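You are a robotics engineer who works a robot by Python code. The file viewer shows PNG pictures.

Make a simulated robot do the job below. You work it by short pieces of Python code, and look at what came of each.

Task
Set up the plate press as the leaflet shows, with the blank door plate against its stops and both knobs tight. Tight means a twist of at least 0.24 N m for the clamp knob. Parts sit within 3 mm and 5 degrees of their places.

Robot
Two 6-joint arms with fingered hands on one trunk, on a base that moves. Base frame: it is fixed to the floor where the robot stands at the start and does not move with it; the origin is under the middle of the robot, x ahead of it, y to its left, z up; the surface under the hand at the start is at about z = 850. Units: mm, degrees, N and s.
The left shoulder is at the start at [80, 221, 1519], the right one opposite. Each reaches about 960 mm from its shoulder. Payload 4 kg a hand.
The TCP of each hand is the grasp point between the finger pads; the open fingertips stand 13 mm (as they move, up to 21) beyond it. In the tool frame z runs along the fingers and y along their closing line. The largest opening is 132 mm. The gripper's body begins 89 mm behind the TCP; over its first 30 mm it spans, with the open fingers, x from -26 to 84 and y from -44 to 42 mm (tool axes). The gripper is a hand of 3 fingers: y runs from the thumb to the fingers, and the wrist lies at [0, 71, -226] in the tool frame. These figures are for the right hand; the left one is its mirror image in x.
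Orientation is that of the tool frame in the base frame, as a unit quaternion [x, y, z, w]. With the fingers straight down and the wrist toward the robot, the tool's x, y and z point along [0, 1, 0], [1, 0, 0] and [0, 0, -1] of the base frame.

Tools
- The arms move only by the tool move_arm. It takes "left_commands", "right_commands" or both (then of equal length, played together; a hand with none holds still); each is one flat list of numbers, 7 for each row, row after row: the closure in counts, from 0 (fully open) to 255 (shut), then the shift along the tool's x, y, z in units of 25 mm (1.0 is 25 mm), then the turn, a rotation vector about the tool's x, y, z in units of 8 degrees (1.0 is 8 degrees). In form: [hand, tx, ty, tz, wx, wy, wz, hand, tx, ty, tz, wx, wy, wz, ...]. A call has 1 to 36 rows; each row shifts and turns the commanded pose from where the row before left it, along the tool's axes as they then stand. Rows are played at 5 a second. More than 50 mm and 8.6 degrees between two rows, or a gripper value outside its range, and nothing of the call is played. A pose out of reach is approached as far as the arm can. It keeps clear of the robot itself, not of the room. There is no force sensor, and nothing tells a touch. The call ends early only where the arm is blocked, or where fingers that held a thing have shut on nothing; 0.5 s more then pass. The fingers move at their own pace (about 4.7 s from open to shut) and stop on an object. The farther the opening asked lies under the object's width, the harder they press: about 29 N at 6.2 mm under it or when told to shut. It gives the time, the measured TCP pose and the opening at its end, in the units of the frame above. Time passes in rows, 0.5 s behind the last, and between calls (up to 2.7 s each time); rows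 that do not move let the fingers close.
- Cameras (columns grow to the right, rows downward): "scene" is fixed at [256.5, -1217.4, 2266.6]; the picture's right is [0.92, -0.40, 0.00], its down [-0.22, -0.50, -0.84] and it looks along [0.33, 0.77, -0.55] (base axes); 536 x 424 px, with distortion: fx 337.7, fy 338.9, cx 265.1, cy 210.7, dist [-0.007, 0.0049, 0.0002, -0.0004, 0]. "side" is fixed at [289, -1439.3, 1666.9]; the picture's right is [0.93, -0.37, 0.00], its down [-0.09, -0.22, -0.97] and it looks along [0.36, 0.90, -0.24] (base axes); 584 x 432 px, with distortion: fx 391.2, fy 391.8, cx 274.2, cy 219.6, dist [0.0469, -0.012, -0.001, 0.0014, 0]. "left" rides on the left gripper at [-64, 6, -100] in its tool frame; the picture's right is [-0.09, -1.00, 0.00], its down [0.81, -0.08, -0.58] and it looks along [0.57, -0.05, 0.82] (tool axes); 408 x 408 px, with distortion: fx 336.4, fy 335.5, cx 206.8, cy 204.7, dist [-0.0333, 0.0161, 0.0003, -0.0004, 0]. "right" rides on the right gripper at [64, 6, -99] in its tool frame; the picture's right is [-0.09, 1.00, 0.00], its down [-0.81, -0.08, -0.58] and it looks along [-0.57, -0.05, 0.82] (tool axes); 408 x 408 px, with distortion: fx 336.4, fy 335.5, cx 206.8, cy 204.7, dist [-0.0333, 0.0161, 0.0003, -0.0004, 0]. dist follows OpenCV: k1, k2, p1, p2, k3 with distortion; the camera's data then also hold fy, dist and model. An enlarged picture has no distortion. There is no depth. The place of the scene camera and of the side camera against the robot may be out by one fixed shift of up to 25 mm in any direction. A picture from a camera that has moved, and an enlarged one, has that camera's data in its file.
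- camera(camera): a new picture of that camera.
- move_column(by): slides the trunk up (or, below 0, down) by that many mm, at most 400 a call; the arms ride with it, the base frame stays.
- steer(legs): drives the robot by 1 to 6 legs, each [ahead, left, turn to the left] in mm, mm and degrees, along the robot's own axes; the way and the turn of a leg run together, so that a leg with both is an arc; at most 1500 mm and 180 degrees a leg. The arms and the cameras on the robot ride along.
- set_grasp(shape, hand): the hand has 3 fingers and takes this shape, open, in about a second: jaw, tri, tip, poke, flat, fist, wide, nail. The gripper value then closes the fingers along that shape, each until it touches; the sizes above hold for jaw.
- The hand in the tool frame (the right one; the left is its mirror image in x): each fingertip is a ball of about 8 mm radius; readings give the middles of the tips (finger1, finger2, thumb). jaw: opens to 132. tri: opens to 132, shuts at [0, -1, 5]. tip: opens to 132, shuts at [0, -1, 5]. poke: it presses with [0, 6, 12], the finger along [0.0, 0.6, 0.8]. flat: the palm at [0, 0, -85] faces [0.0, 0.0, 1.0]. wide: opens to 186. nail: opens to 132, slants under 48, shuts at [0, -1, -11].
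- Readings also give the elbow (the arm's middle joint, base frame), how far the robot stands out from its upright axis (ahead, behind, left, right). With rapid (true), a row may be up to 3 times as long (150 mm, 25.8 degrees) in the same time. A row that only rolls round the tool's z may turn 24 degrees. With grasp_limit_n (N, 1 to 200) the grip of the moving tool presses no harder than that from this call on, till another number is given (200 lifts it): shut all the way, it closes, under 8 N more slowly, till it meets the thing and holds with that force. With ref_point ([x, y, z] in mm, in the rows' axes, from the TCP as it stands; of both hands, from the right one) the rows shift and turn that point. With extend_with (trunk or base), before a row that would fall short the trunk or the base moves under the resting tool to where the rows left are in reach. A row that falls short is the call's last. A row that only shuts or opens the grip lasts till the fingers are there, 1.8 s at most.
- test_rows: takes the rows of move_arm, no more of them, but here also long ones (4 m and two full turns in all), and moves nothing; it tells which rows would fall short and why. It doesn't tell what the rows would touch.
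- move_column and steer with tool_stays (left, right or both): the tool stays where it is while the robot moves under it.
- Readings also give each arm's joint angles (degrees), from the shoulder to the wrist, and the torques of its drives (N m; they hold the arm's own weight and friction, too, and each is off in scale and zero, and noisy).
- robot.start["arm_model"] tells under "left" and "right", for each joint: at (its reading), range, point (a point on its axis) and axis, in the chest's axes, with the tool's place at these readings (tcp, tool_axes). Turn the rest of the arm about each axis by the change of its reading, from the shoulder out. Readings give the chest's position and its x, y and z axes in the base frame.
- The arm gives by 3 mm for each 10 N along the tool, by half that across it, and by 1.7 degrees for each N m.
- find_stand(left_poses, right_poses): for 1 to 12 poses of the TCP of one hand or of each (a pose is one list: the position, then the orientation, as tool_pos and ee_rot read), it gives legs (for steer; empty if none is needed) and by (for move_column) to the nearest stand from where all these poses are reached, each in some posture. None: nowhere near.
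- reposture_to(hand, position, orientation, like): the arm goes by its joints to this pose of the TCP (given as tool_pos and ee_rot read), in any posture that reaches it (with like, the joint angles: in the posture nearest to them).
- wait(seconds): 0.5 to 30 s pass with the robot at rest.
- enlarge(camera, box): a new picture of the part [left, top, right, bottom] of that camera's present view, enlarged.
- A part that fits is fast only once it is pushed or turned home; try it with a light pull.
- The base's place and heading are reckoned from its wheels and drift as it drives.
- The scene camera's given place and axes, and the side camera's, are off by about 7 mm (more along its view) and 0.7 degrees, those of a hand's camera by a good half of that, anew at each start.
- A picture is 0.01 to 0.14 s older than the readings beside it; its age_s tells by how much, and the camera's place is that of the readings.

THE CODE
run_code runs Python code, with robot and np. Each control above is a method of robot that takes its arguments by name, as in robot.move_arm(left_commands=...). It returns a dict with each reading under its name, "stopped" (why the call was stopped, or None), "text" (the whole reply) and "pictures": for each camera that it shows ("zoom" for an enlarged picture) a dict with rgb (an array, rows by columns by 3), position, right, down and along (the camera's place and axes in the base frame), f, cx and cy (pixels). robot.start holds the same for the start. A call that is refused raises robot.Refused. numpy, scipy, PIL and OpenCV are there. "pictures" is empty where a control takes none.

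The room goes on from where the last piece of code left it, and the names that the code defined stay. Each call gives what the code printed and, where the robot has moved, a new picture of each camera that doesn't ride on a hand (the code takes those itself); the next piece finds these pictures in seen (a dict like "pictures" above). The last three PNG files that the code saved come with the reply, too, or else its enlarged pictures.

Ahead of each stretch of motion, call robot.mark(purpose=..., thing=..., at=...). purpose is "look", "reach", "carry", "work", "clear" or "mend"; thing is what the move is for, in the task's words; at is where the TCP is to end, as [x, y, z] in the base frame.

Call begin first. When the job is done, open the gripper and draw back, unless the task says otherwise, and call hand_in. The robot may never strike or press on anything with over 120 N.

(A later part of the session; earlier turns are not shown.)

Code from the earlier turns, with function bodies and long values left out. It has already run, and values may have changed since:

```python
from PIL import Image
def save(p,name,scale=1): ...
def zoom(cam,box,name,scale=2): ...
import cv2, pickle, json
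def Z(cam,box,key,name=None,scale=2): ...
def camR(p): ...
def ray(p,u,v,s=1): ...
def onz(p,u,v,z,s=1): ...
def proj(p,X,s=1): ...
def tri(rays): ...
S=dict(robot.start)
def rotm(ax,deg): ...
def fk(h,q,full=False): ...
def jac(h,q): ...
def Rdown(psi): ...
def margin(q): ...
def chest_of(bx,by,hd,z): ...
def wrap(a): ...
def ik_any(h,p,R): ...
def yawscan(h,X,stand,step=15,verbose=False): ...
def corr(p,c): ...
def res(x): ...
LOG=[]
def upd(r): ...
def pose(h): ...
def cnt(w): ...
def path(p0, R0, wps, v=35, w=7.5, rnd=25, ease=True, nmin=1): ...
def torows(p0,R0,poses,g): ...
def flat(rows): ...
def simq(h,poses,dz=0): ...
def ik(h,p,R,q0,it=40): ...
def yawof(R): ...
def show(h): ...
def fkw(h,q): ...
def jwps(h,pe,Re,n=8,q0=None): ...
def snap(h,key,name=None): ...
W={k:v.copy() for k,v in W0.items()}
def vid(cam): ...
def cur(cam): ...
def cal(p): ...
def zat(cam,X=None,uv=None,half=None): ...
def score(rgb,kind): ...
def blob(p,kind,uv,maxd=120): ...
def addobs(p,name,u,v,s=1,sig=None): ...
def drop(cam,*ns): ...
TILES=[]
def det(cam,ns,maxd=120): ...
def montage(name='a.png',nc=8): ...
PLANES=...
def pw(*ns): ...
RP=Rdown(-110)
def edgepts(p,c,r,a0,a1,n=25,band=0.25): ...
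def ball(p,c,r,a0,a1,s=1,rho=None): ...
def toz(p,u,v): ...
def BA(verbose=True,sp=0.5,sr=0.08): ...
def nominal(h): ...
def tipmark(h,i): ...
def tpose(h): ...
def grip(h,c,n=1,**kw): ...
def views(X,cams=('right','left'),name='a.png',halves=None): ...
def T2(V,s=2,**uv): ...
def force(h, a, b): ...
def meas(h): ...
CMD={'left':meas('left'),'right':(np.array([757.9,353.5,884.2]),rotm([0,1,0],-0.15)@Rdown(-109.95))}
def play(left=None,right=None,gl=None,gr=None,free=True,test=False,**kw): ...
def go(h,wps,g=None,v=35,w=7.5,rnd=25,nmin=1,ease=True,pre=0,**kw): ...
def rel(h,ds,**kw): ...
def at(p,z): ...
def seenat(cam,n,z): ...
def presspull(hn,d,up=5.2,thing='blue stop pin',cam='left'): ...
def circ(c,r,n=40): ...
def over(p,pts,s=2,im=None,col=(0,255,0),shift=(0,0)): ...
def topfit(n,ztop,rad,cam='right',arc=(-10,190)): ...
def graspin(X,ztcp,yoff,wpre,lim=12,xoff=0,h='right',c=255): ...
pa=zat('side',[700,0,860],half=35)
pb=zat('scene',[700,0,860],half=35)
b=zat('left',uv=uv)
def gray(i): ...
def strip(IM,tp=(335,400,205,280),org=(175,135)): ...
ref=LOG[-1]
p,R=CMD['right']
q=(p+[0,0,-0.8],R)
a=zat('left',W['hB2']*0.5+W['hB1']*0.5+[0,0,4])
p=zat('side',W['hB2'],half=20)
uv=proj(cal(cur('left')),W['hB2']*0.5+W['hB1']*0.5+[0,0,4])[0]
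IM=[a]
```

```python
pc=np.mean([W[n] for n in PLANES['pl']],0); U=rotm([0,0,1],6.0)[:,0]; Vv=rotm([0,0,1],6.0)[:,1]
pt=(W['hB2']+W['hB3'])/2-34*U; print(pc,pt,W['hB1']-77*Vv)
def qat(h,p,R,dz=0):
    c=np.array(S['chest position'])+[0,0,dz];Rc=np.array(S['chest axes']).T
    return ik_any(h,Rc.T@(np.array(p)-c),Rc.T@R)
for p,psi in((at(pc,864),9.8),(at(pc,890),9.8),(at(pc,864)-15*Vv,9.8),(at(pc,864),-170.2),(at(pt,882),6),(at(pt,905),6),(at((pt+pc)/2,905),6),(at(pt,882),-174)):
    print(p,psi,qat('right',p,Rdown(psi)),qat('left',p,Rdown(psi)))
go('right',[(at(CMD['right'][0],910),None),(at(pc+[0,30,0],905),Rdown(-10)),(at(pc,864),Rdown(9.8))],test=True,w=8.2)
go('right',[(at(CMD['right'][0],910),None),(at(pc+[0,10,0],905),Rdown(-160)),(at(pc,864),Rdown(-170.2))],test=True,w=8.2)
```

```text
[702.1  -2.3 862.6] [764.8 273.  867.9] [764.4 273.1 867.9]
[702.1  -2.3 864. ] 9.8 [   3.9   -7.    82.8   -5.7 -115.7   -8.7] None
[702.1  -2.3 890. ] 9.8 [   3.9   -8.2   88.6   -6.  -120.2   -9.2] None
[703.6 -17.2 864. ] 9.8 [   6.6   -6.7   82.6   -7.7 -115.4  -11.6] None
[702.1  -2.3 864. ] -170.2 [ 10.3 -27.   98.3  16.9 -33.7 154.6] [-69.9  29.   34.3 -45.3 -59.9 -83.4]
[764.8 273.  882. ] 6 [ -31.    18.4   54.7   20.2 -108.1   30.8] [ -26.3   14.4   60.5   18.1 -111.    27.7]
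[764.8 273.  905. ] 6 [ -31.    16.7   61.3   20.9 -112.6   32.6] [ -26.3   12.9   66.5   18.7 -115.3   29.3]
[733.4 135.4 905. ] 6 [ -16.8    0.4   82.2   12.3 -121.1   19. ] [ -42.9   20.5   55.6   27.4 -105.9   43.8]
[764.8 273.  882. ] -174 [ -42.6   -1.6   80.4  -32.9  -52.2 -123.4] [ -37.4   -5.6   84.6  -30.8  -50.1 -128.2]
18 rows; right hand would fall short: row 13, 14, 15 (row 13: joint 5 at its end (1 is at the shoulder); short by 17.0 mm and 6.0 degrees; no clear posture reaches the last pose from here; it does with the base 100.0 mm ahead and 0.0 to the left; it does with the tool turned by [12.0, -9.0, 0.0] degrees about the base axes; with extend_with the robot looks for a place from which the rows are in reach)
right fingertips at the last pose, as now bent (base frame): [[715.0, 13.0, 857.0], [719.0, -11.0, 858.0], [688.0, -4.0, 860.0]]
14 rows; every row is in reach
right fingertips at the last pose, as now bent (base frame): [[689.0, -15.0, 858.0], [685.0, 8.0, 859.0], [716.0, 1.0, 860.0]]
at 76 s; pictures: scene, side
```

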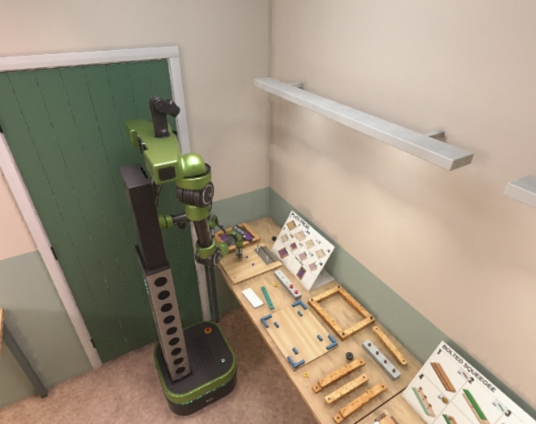

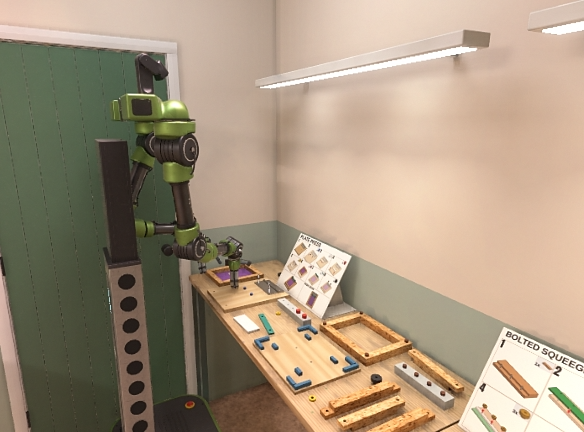

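```python
def Rt(psi,lean): return Rdown(psi)@rotm([1,0,0],-lean)
print(Rt(9.8,8)[:,2])
robot.mark(purpose='reach',thing='blank door plate',at=at(pc,864).tolist())
wp=[(at(CMD['right'][0],905),None),([740,190,915],Rt(-55,4)),(at(pc+[5,25,0],900),Rt(0,8)),(at(pc,882),Rt(9.8,4.5))]
ps=path(*CMD['right'],wp,v=[14,35,35,12],w=8.2); print(simq('right',ps)[:,4])
play(right=ps,gr=[cnt(14)]*3+[cnt(70)])
save(cur('right'),'a.png',2); save(zat('side',pc,half=35),'b.png',2)
```

```text
[ 0.1  0.  -1. ]
[ -44.7  -46.4  -49.9  -55.8  -62.3  -69.1  -76.   -82.9  -89.6  -95.5 -100.8 -105.5 -109.5 -112.6 -114.5 -115.1 -115.2 -115.3 -115.1 -115. ]
right t 80.9 p [701.   -1.5 881.7] yaw 9.7 lean [4.56, 0.8] w 69.5 tips [[12.1, 43.1, 6.1], [-11.9, 42.6, 4.9], [0.1, -44.2, 3.9]] 
   q [4.3, -11.8, 0.0, 91.8, -5.3, -115.0, -9.2] tq [2.49, 8.72, -0.74, 7.38, 0.18, -0.57, 0.29] chest [362.1, 213.0, 1584.1]
   meas [702.2  -1.1 881.8] off [ 0.1  1.3 -0.2] [0.13, -0.12, -0.07]
at 81 s; pictures: scene, side, a.png, b.png
```

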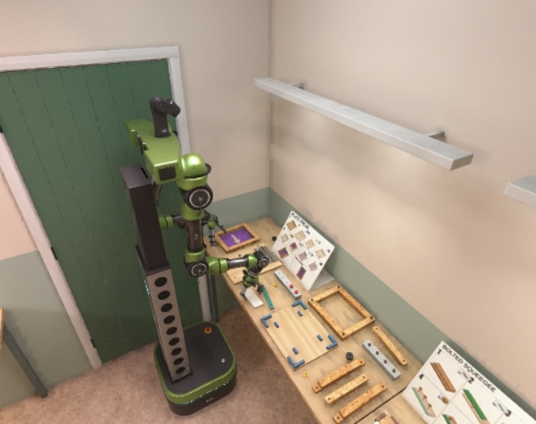

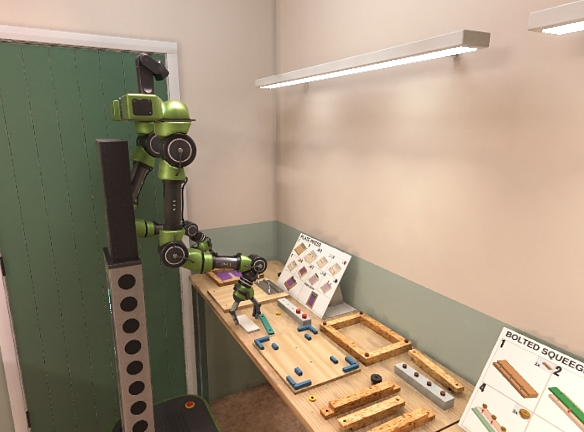

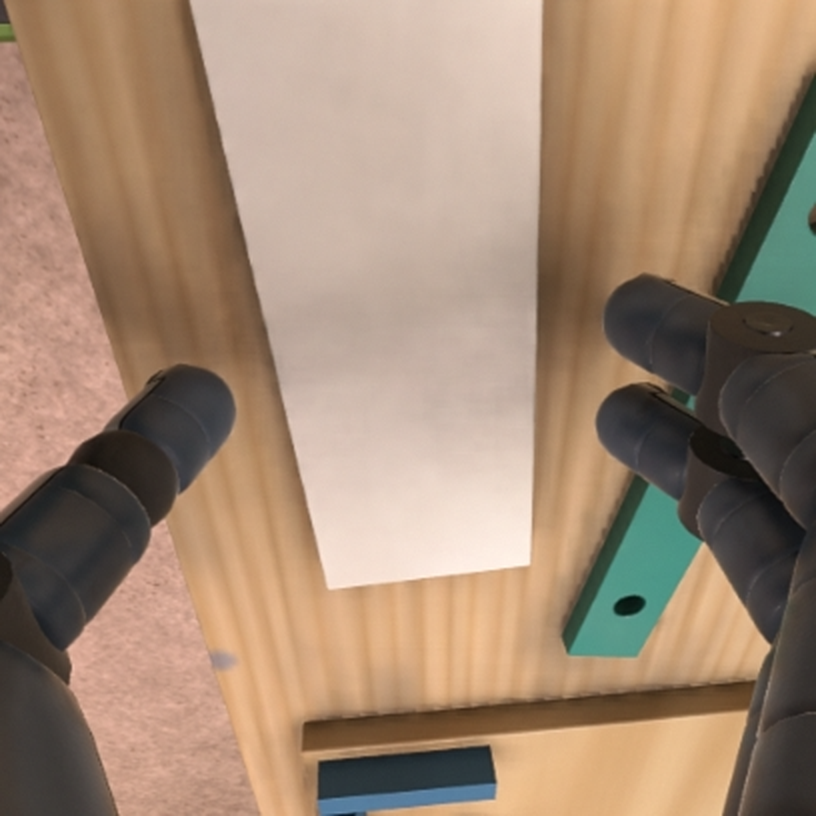

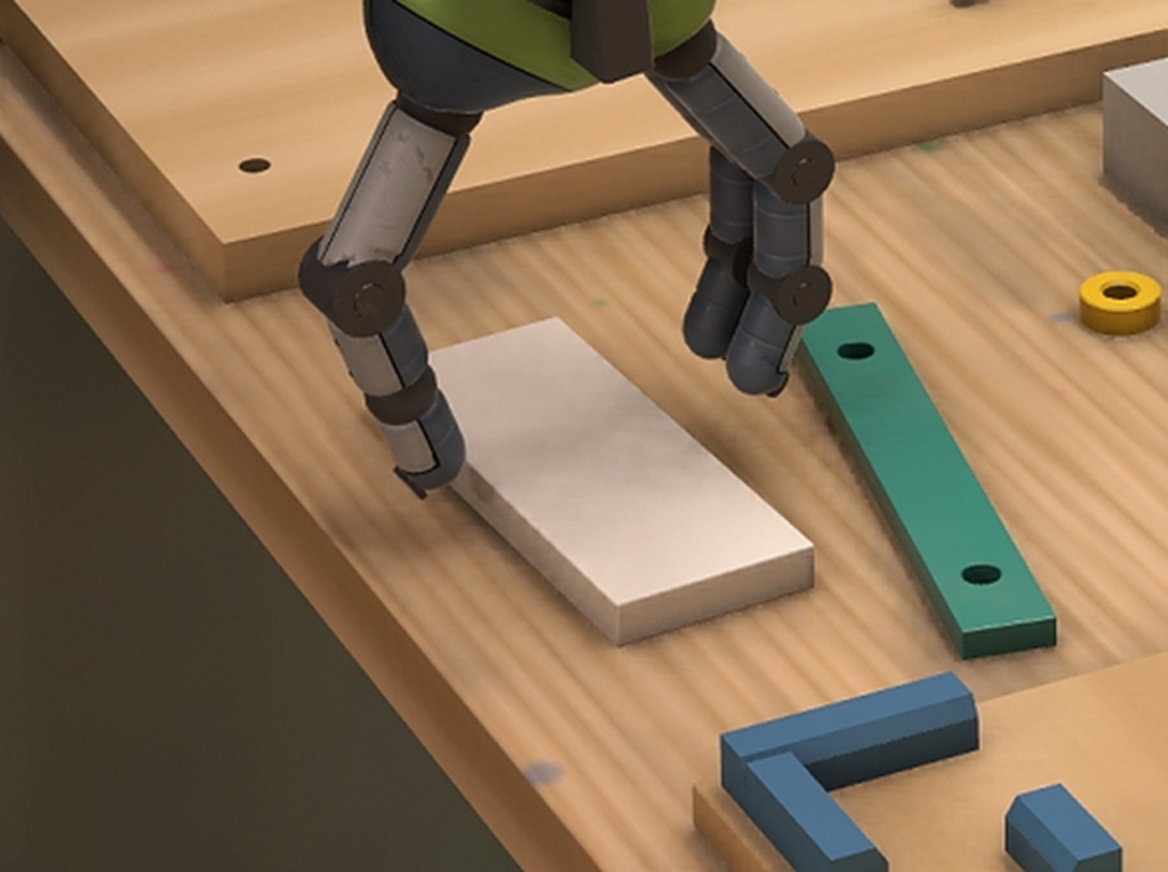

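```python
v=cur('right'); print(onz(cal(v),329,588,862.3,2),onz(cal(v),530,564,862.3,2),W['pl2'],W['pl3'])
addobs(v,'pl2',329,588,2,.0015);addobs(v,'pl3',530,564,2,.0015);addobs(v,'spot',222,660,2,.002); det('right',['barh2']); TILES.clear(); BA()
pc=np.mean([W[n] for n in PLANES['pl']],0); print(pc,tpose('right')[0])
d=pc-tpose('right')[0]+0.2*U
ps=path(*CMD['right'],[(at(CMD['right'][0]+d,864.6),Rt(9.8,1.0))],v=7)
play(right=ps+[ps[-1]],gr=[cnt(64)]*len(ps)+[255],grasp_limit_n=15,free=False)
save(cur('right'),'a.png',2); save(zat('side',pc,half=25),'b.png',2)
```

```text
[687.1 -73.1 862.3] [739.9 -64.3 862.3] [687.2 -75.7 862.6] [740.3 -66.4 862.6]
rms 0.51 bad []
{'scene': [-6.63, 0.71, -17.6, 0.15, 0.14, 0.18], 'side': [-12.31, 0.04, -4.28, 0.2, -0.33, 0.43], 'left': [-5.83, 1.86, -8.7, 0.21, -0.06, -0.14], 'right': [-1.19, -3.96, -3.92, -0.11, 0.18, -0.28]} {0: array([ 3. ,  0.6, -0.1])}
{'left@48.2': [-0.12, -0.35, 0.12, 0.07, -0.04, 0.03], 'right@48.2': [-0.3, 0.53, -0.08, -0.05, -0.02, 0.0], 'right@80.9': [0.16, 0.03, 0.02, 0.0, 0.02, -0.01]}
[702.2  -1.  861.5] [703.1  -0.8 881.9]
right t 83.5 p [701.5  -2.4 864.5] yaw 9.7 lean [0.79, 0.23] w 50.9 tips [[11.7, 33.0, 4.3], [-11.5, 32.7, 4.3], [-0.3, -34.2, 3.9]] 
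   q [4.0, -8.6, 0.0, 85.1, -5.6, -115.2, -8.7] tq [2.82, 7.59, 1.19, 7.73, 0.11, -0.48, 0.2] chest [362.3, 213.0, 1584.1]
   meas [701.1  -1.7 864.1] off [-0.4  0.3 -0.5] [0.07, 0.15, -0.11]
at 84 s; pictures: scene, side, a.png, b.png
```

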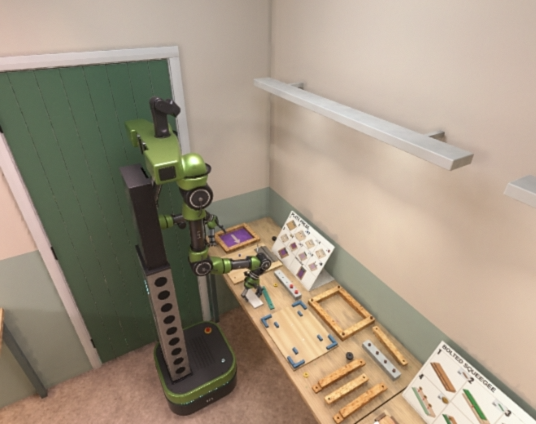

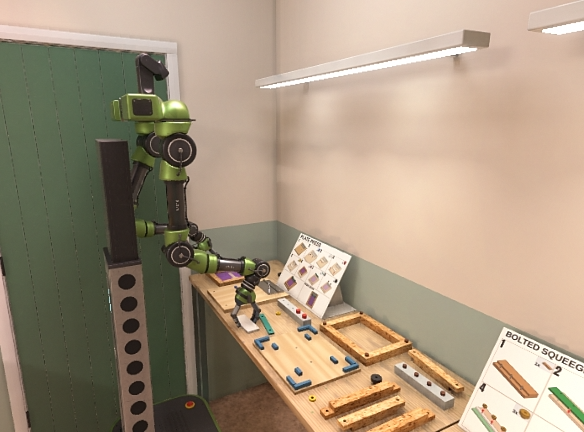

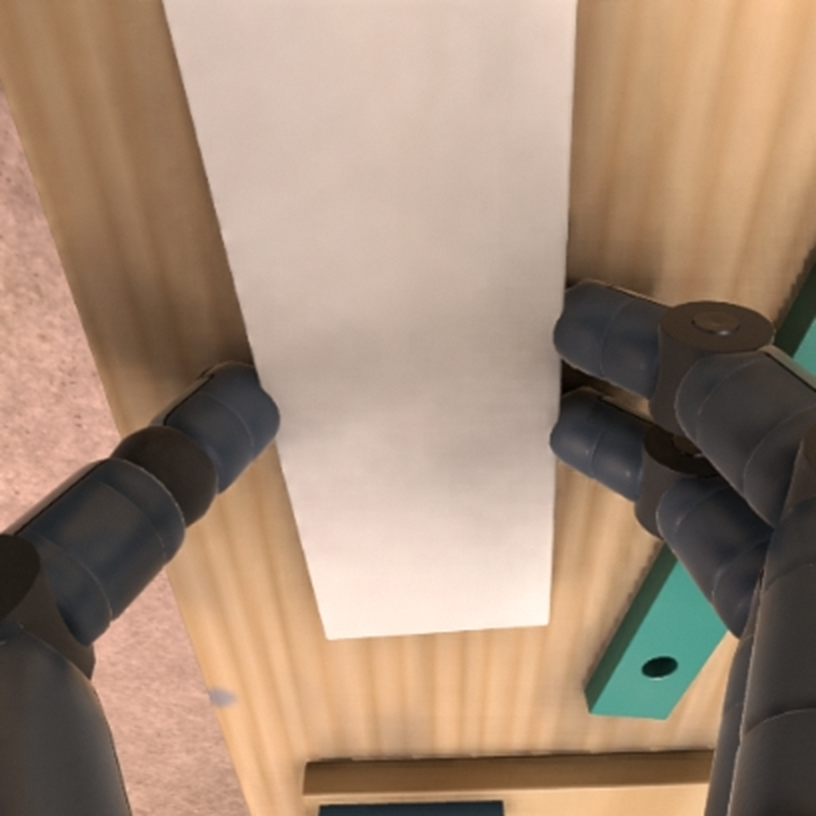

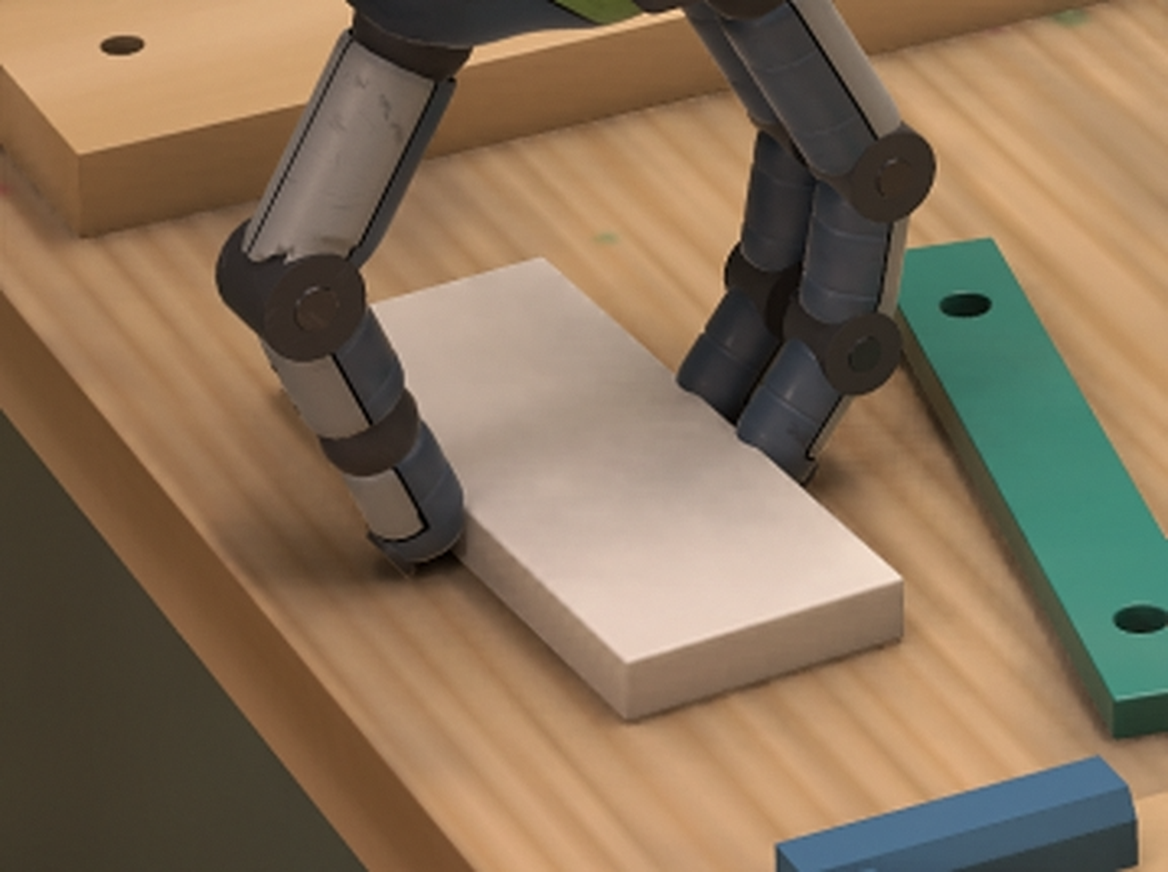

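```python
pt=(W['hB2']+W['hB3'])/2-34*U
robot.mark(purpose='carry',thing='blank door plate',at=at(pt,882).tolist())
q=pt-5*U-5*Vv
wp=[(at(CMD['right'][0],898),Rt(9.8,8)),(at(q*.5+pc*.5,900),Rt(8,7)),(at(q,900),Rt(6,2)),(at(q,886),Rt(6,1))]
ps=path(*CMD['right'],wp,v=[10,30,30,8],rnd=15); print(simq('right',ps)[:,4])
play(right=ps)
vl=zat('left',pt+[0,20,0],half=75); save(vl,'a.png',3); vs_=zat('side',pt,half=25); save(vs_,'b.png',2); save(cur('right'),'c.png',2)
```

```text
[-115.2 -115.1 -115.  -114.6 -114.9 -115.6 -115.9 -115.9 -115.6 -115.4 -115.1 -114.5 -113.5 -112.  -110.7 -109.8 -109.5]
right t 88.0 p [760.8 268.7 885.9] yaw 6.0 lean [1.04, 0.3] w 50.9 tips [[11.7, 33.0, 4.3], [-11.5, 32.7, 4.3], [-0.3, -33.5, 4.1]] 
   q [-31.3, 14.6, 0.0, 61.8, 20.1, -109.8, 32.0] tq [3.18, 19.65, 0.75, 7.65, 0.47, -0.84, 0.31] chest [363.6, 214.3, 1584.8]
   meas [760.  269.1 885. ] off [-0.2  1.6 -1. ] [0.17, -0.07, -0.0]
at 88 s; pictures: scene, side, a.png, b.png, c.png
```

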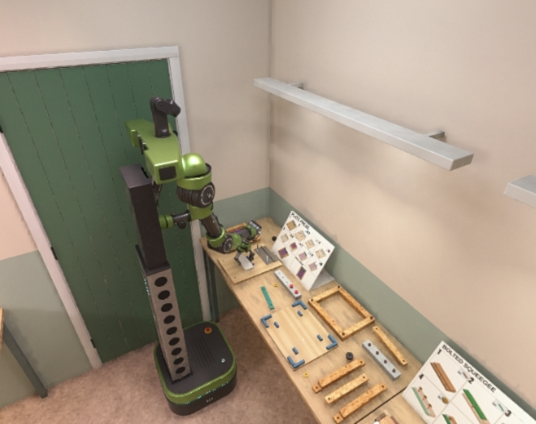

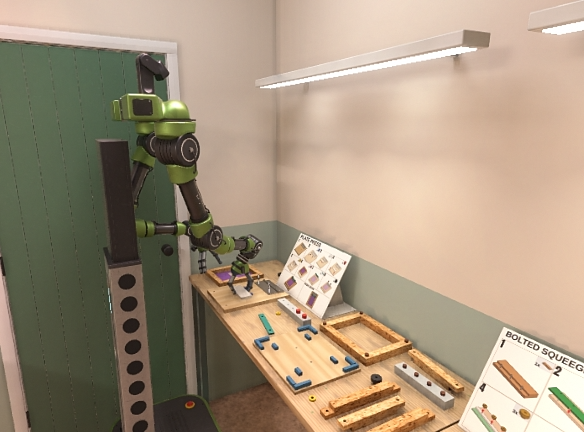

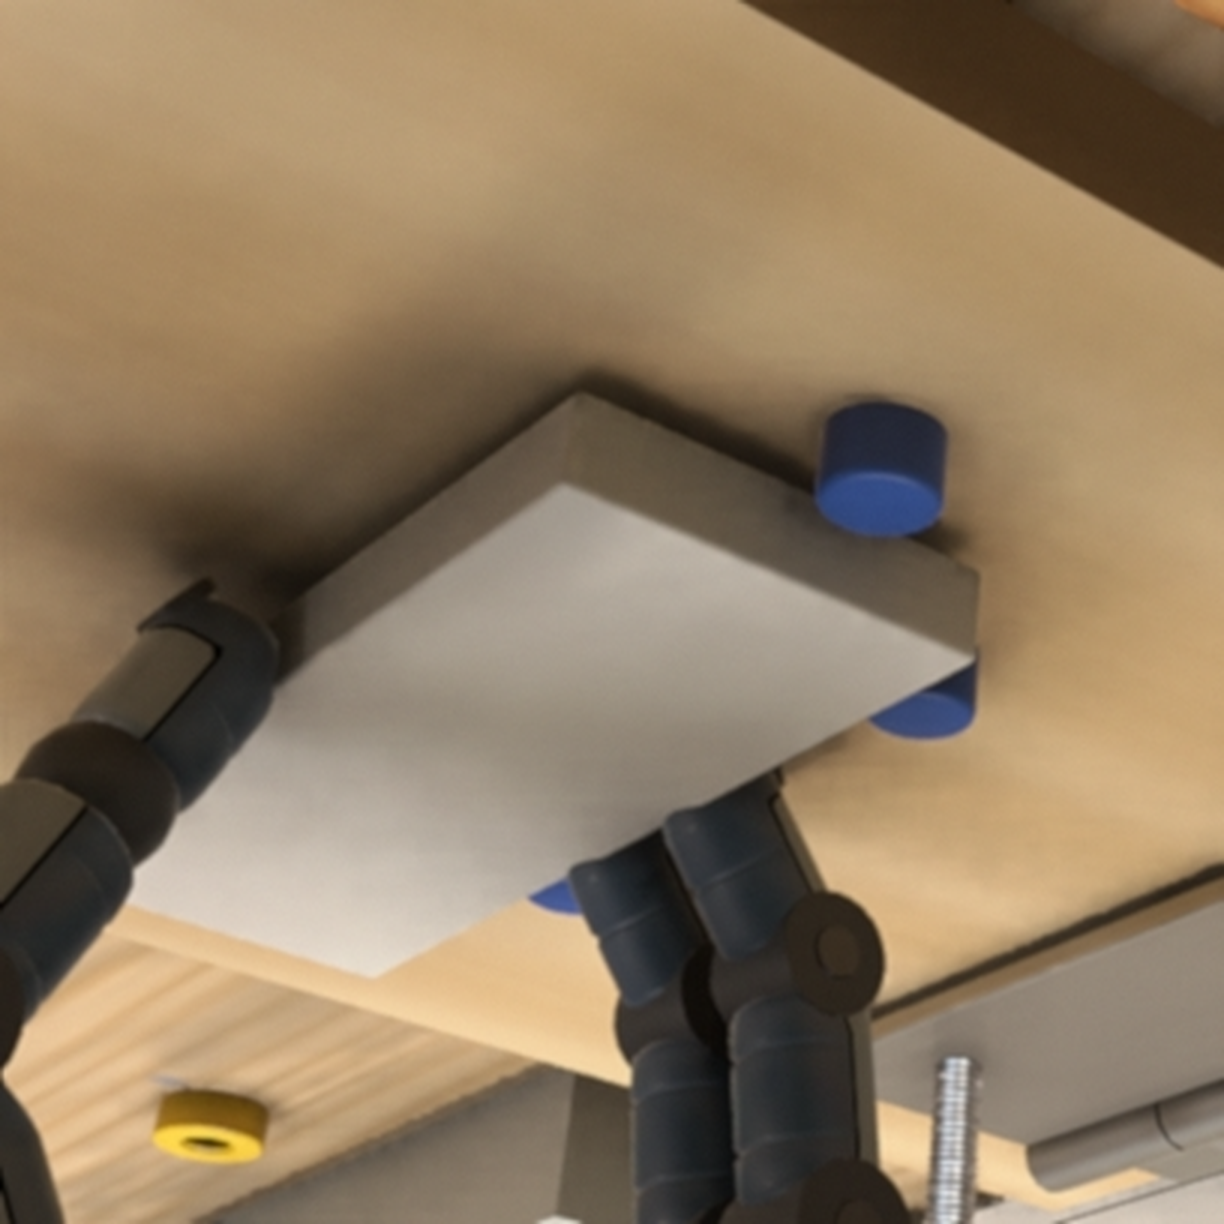

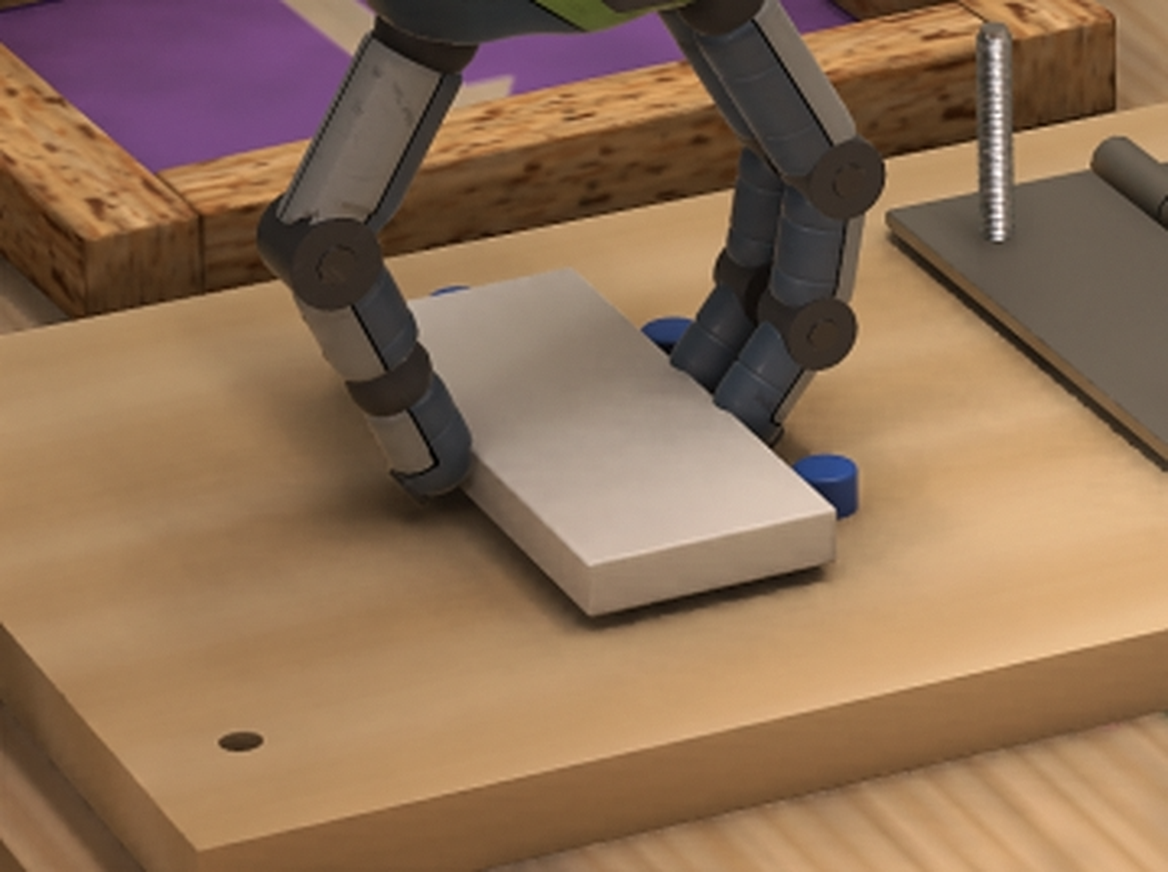

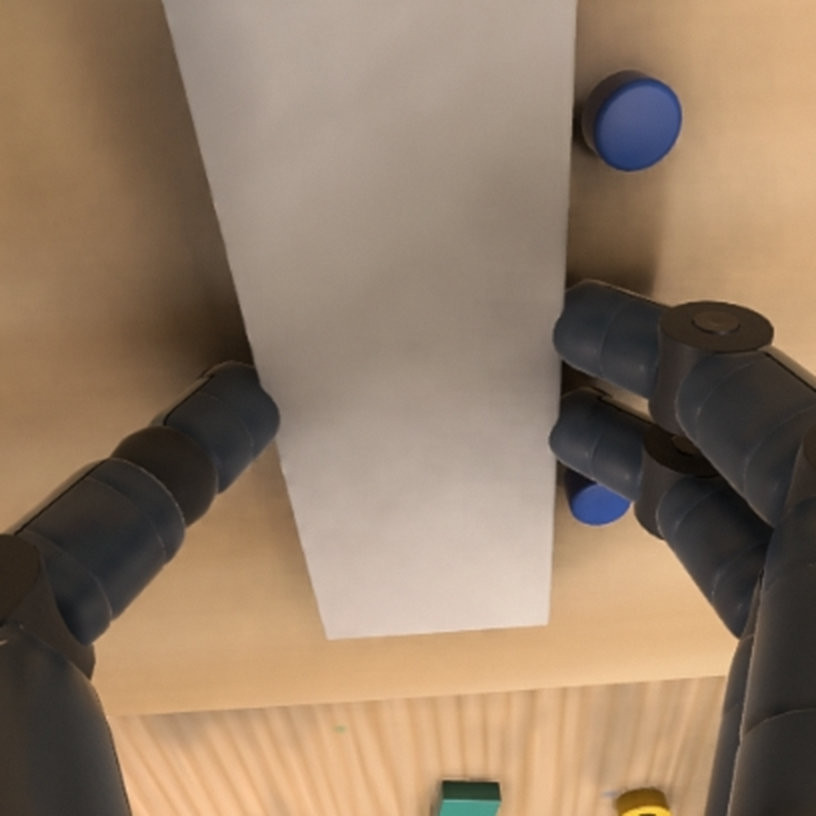

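```python
v=cur('right')
c3=tri([ray(cal(vl),377,976,3),ray(cal(vs_),835,509,2),ray(cal(v),548,623,2)]); c2=tri([ray(cal(vs_),590,565,2),ray(cal(v),328,638,2)]); c4=tri([ray(cal(vl),977,657,3),ray(cal(vs_),571,267,2)])
print(c2,c3,c4)
gu=[(W['hB3']-c3[0])@U-7,(W['hB2']-c4[0])@U-7]; gv=[(W['hB1']-c4[0])@Vv-7,(W['hB1']-c3[0])@Vv-147,(W['hB1']-c2[0])@Vv-147]; print(gu,gv)
du=np.mean(gu)+0.7; dv=np.mean(gv)+0.7; assert 2<du<9 and 1<dv<9
rel('right',[[0,0,-2.8],du*U+dv*Vv+[0,0,-3.2]],v=2,rnd=1,free=False)
vl=zat('left',pt+[0,20,0],half=75); save(vl,'a.png',3); vs_=zat('side',pt,half=25); save(vs_,'b.png',2); save(cur('right'),'c.png',2)
```

```text
(array([739.9, 197.6, 882.3]), [np.float64(0.8883104659676961), np.float64(0.8883104659679913)]) (array([793.5, 203. , 882.9]), [np.float64(0.5581927487483018), np.float64(0.6831922403046727), np.float64(1.082408407929028)]) (array([779.6, 341.5, 883.4]), [np.float64(0.10261090150926434), np.float64(0.10261090150942931)])
[np.float64(5.718373045718675), np.float64(5.002449067603488)] [np.float64(3.492973700854739), np.float64(2.740330996999404), np.float64(2.444657577248904)]
right t 89.6 p [764.2 272.8 881.3] yaw 6.0 lean [0.89, 0.13] w 50.9 tips [[11.8, 32.2, 4.8], [-11.7, 31.4, 4.8], [-0.3, -33.5, 4.1]] 
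   q [-31.3, 16.2, 0.0, 58.9, 20.0, -108.8, 31.6] tq [3.94, 22.39, 0.36, 7.29, 0.15, -0.15, 0.18] chest [363.5, 214.3, 1584.8]
   meas [765.  272.3 881.9] off [-0.8 -0.  -0.5] [-0.0, 0.19, 0.03]
at 90 s; pictures: scene, side, a.png, b.png, c.png
```

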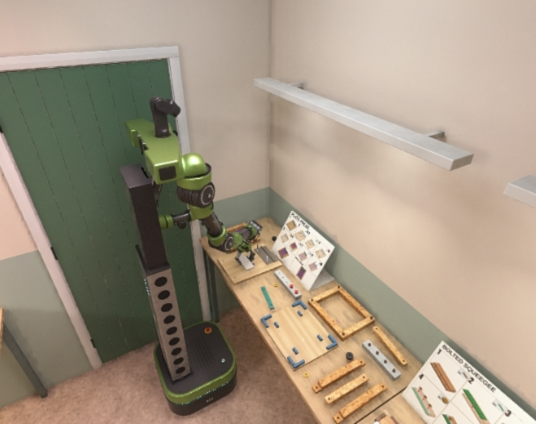

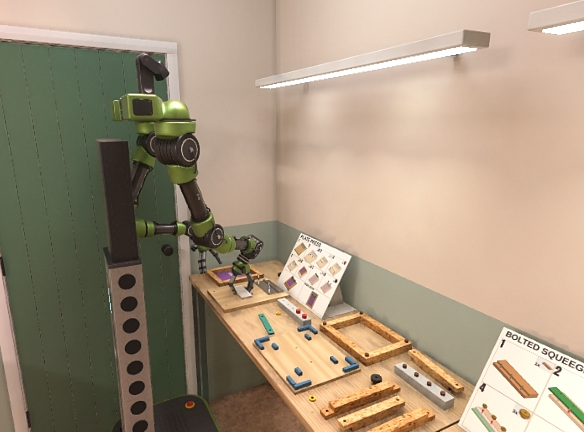

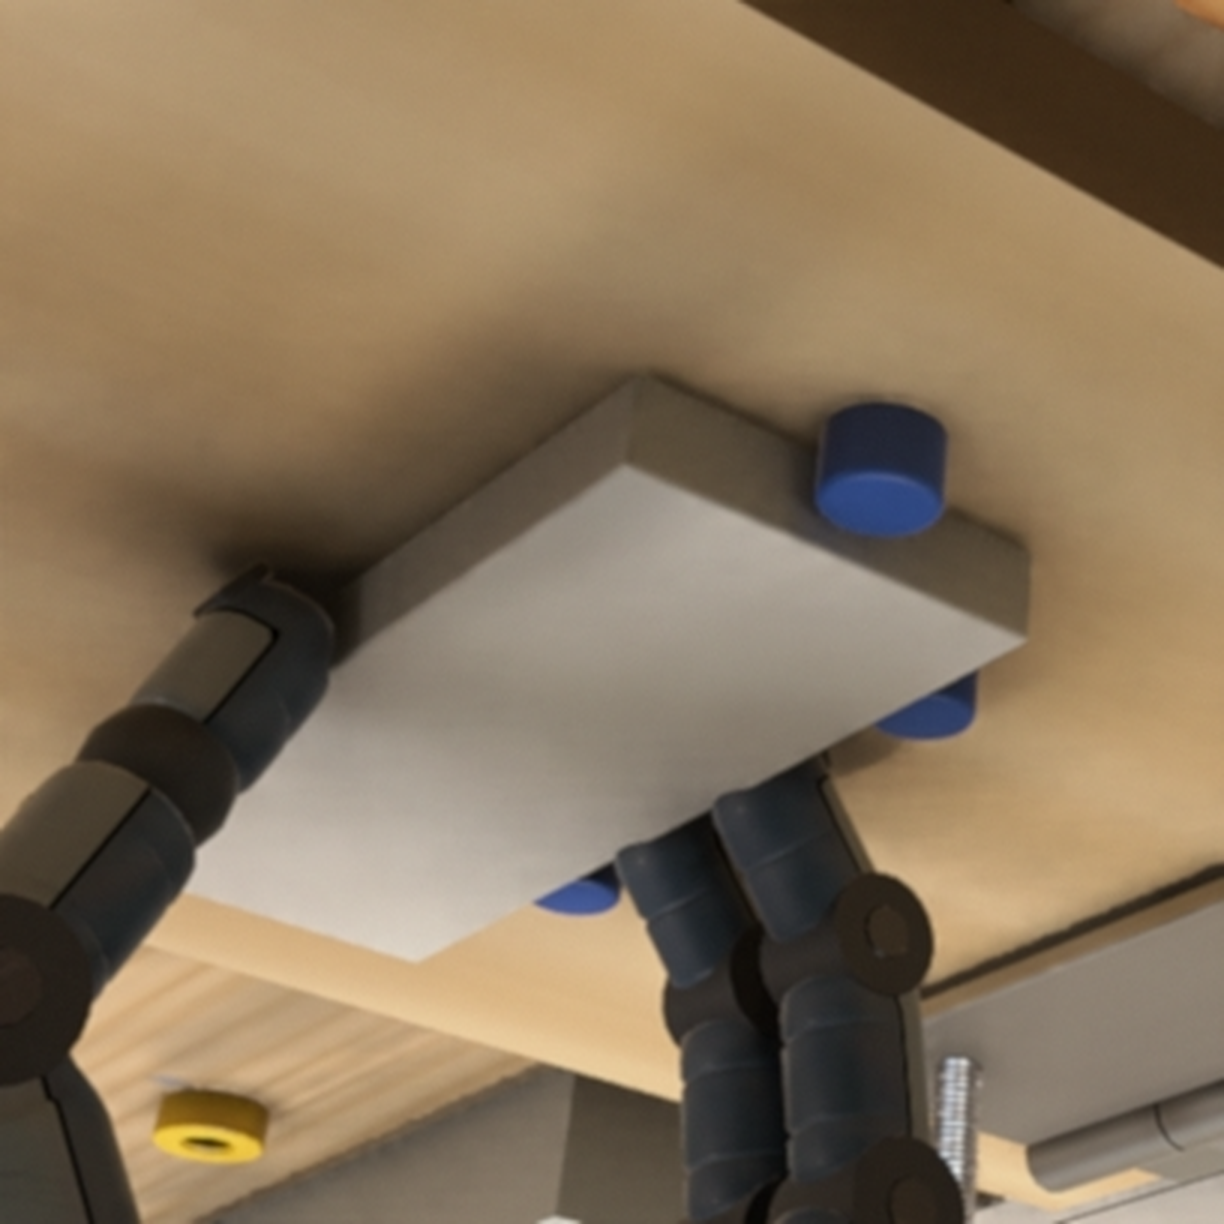

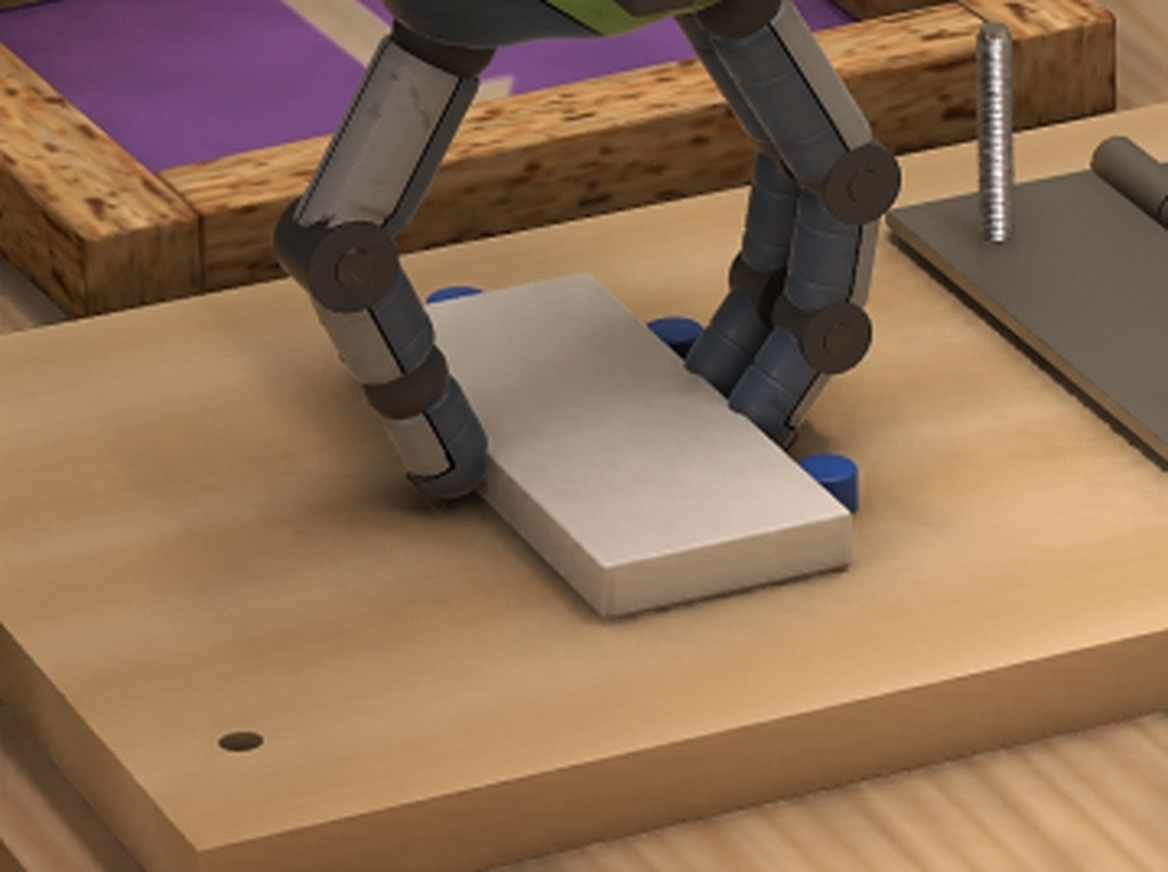

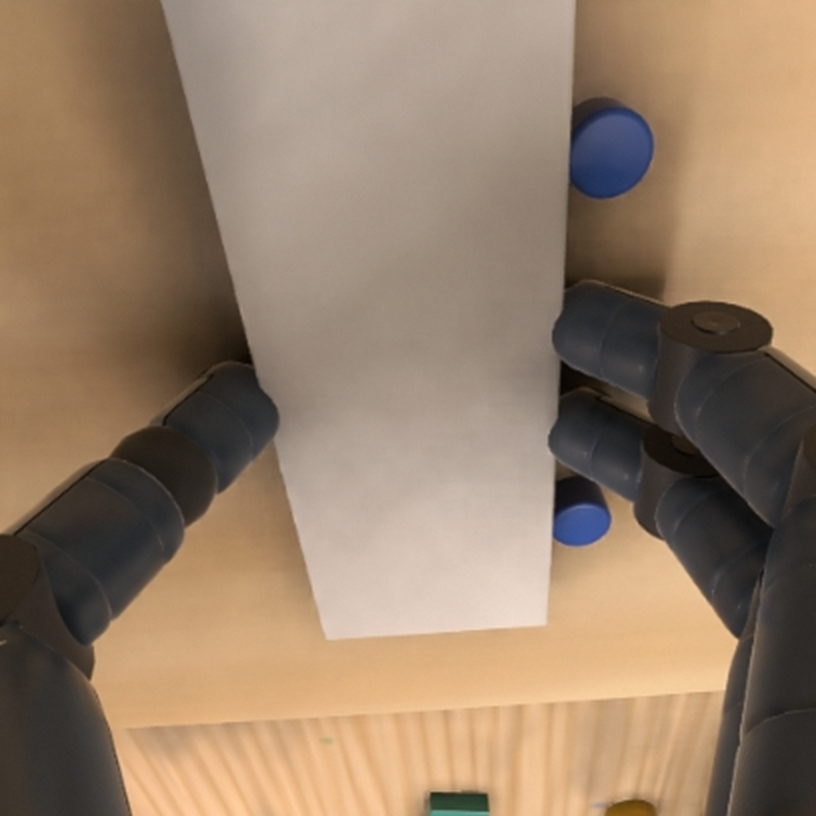

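```python
rel('right',[0.6*U+0.8*Vv+[0,0,-0.7]],v=2,free=False)
vl2=zat('left',pt+[0,20,0],half=75); 
RR=Rdown(-100)
t=W['r1c']-2*RR[:,1]
robot.mark(purpose='clear',thing='blank door plate',at=at(CMD['right'][0],905).tolist())
go('right',[(at(CMD['right'][0],908),Rt(6,2))],g=cnt(66),v=10,pre=1)
save(vl2,'a.png',3); vl=zat('left',pt+[0,20,0],half=75); save(vl,'b.png',3); save(cur('right'),'c.png',2)
```

```text
right t 90.2 p [764.2 273.  881. ] yaw 6.0 lean [0.89, 0.13] w 50.9 tips [[11.8, 32.2, 4.8], [-11.7, 31.4, 4.8], [-0.3, -33.5, 4.1]] 
   q [-31.3, 16.3, 0.0, 58.6, 20.0, -108.7, 31.6] tq [3.62, 22.92, 0.29, 7.77, 0.19, 0.39, 0.04] chest [362.0, 213.6, 1584.0]
   meas [765.  272.5 881.6] off [-1.3 -0.7 -0.1] [-0.01, 0.19, 0.02]
right t 92.7 p [766.4 272.8 908. ] yaw 6.0 lean [1.69, 0.33] w 66.1 tips [[12.0, 41.1, 5.1], [-11.8, 41.3, 4.7], [0.5, -41.8, 4.2]] 
   q [-31.4, 14.3, 0.0, 66.1, 20.5, -113.0, 33.5] tq [2.4, 19.37, 1.38, 7.15, 0.53, -0.83, 0.22] chest [362.3, 214.2, 1585.3]
   meas [766.3 272.8 907.7] off [-0.  -0.4 -0.3] [0.11, 0.35, -0.02]
at 93 s; pictures: scene, side, a.png, b.png, c.png
```

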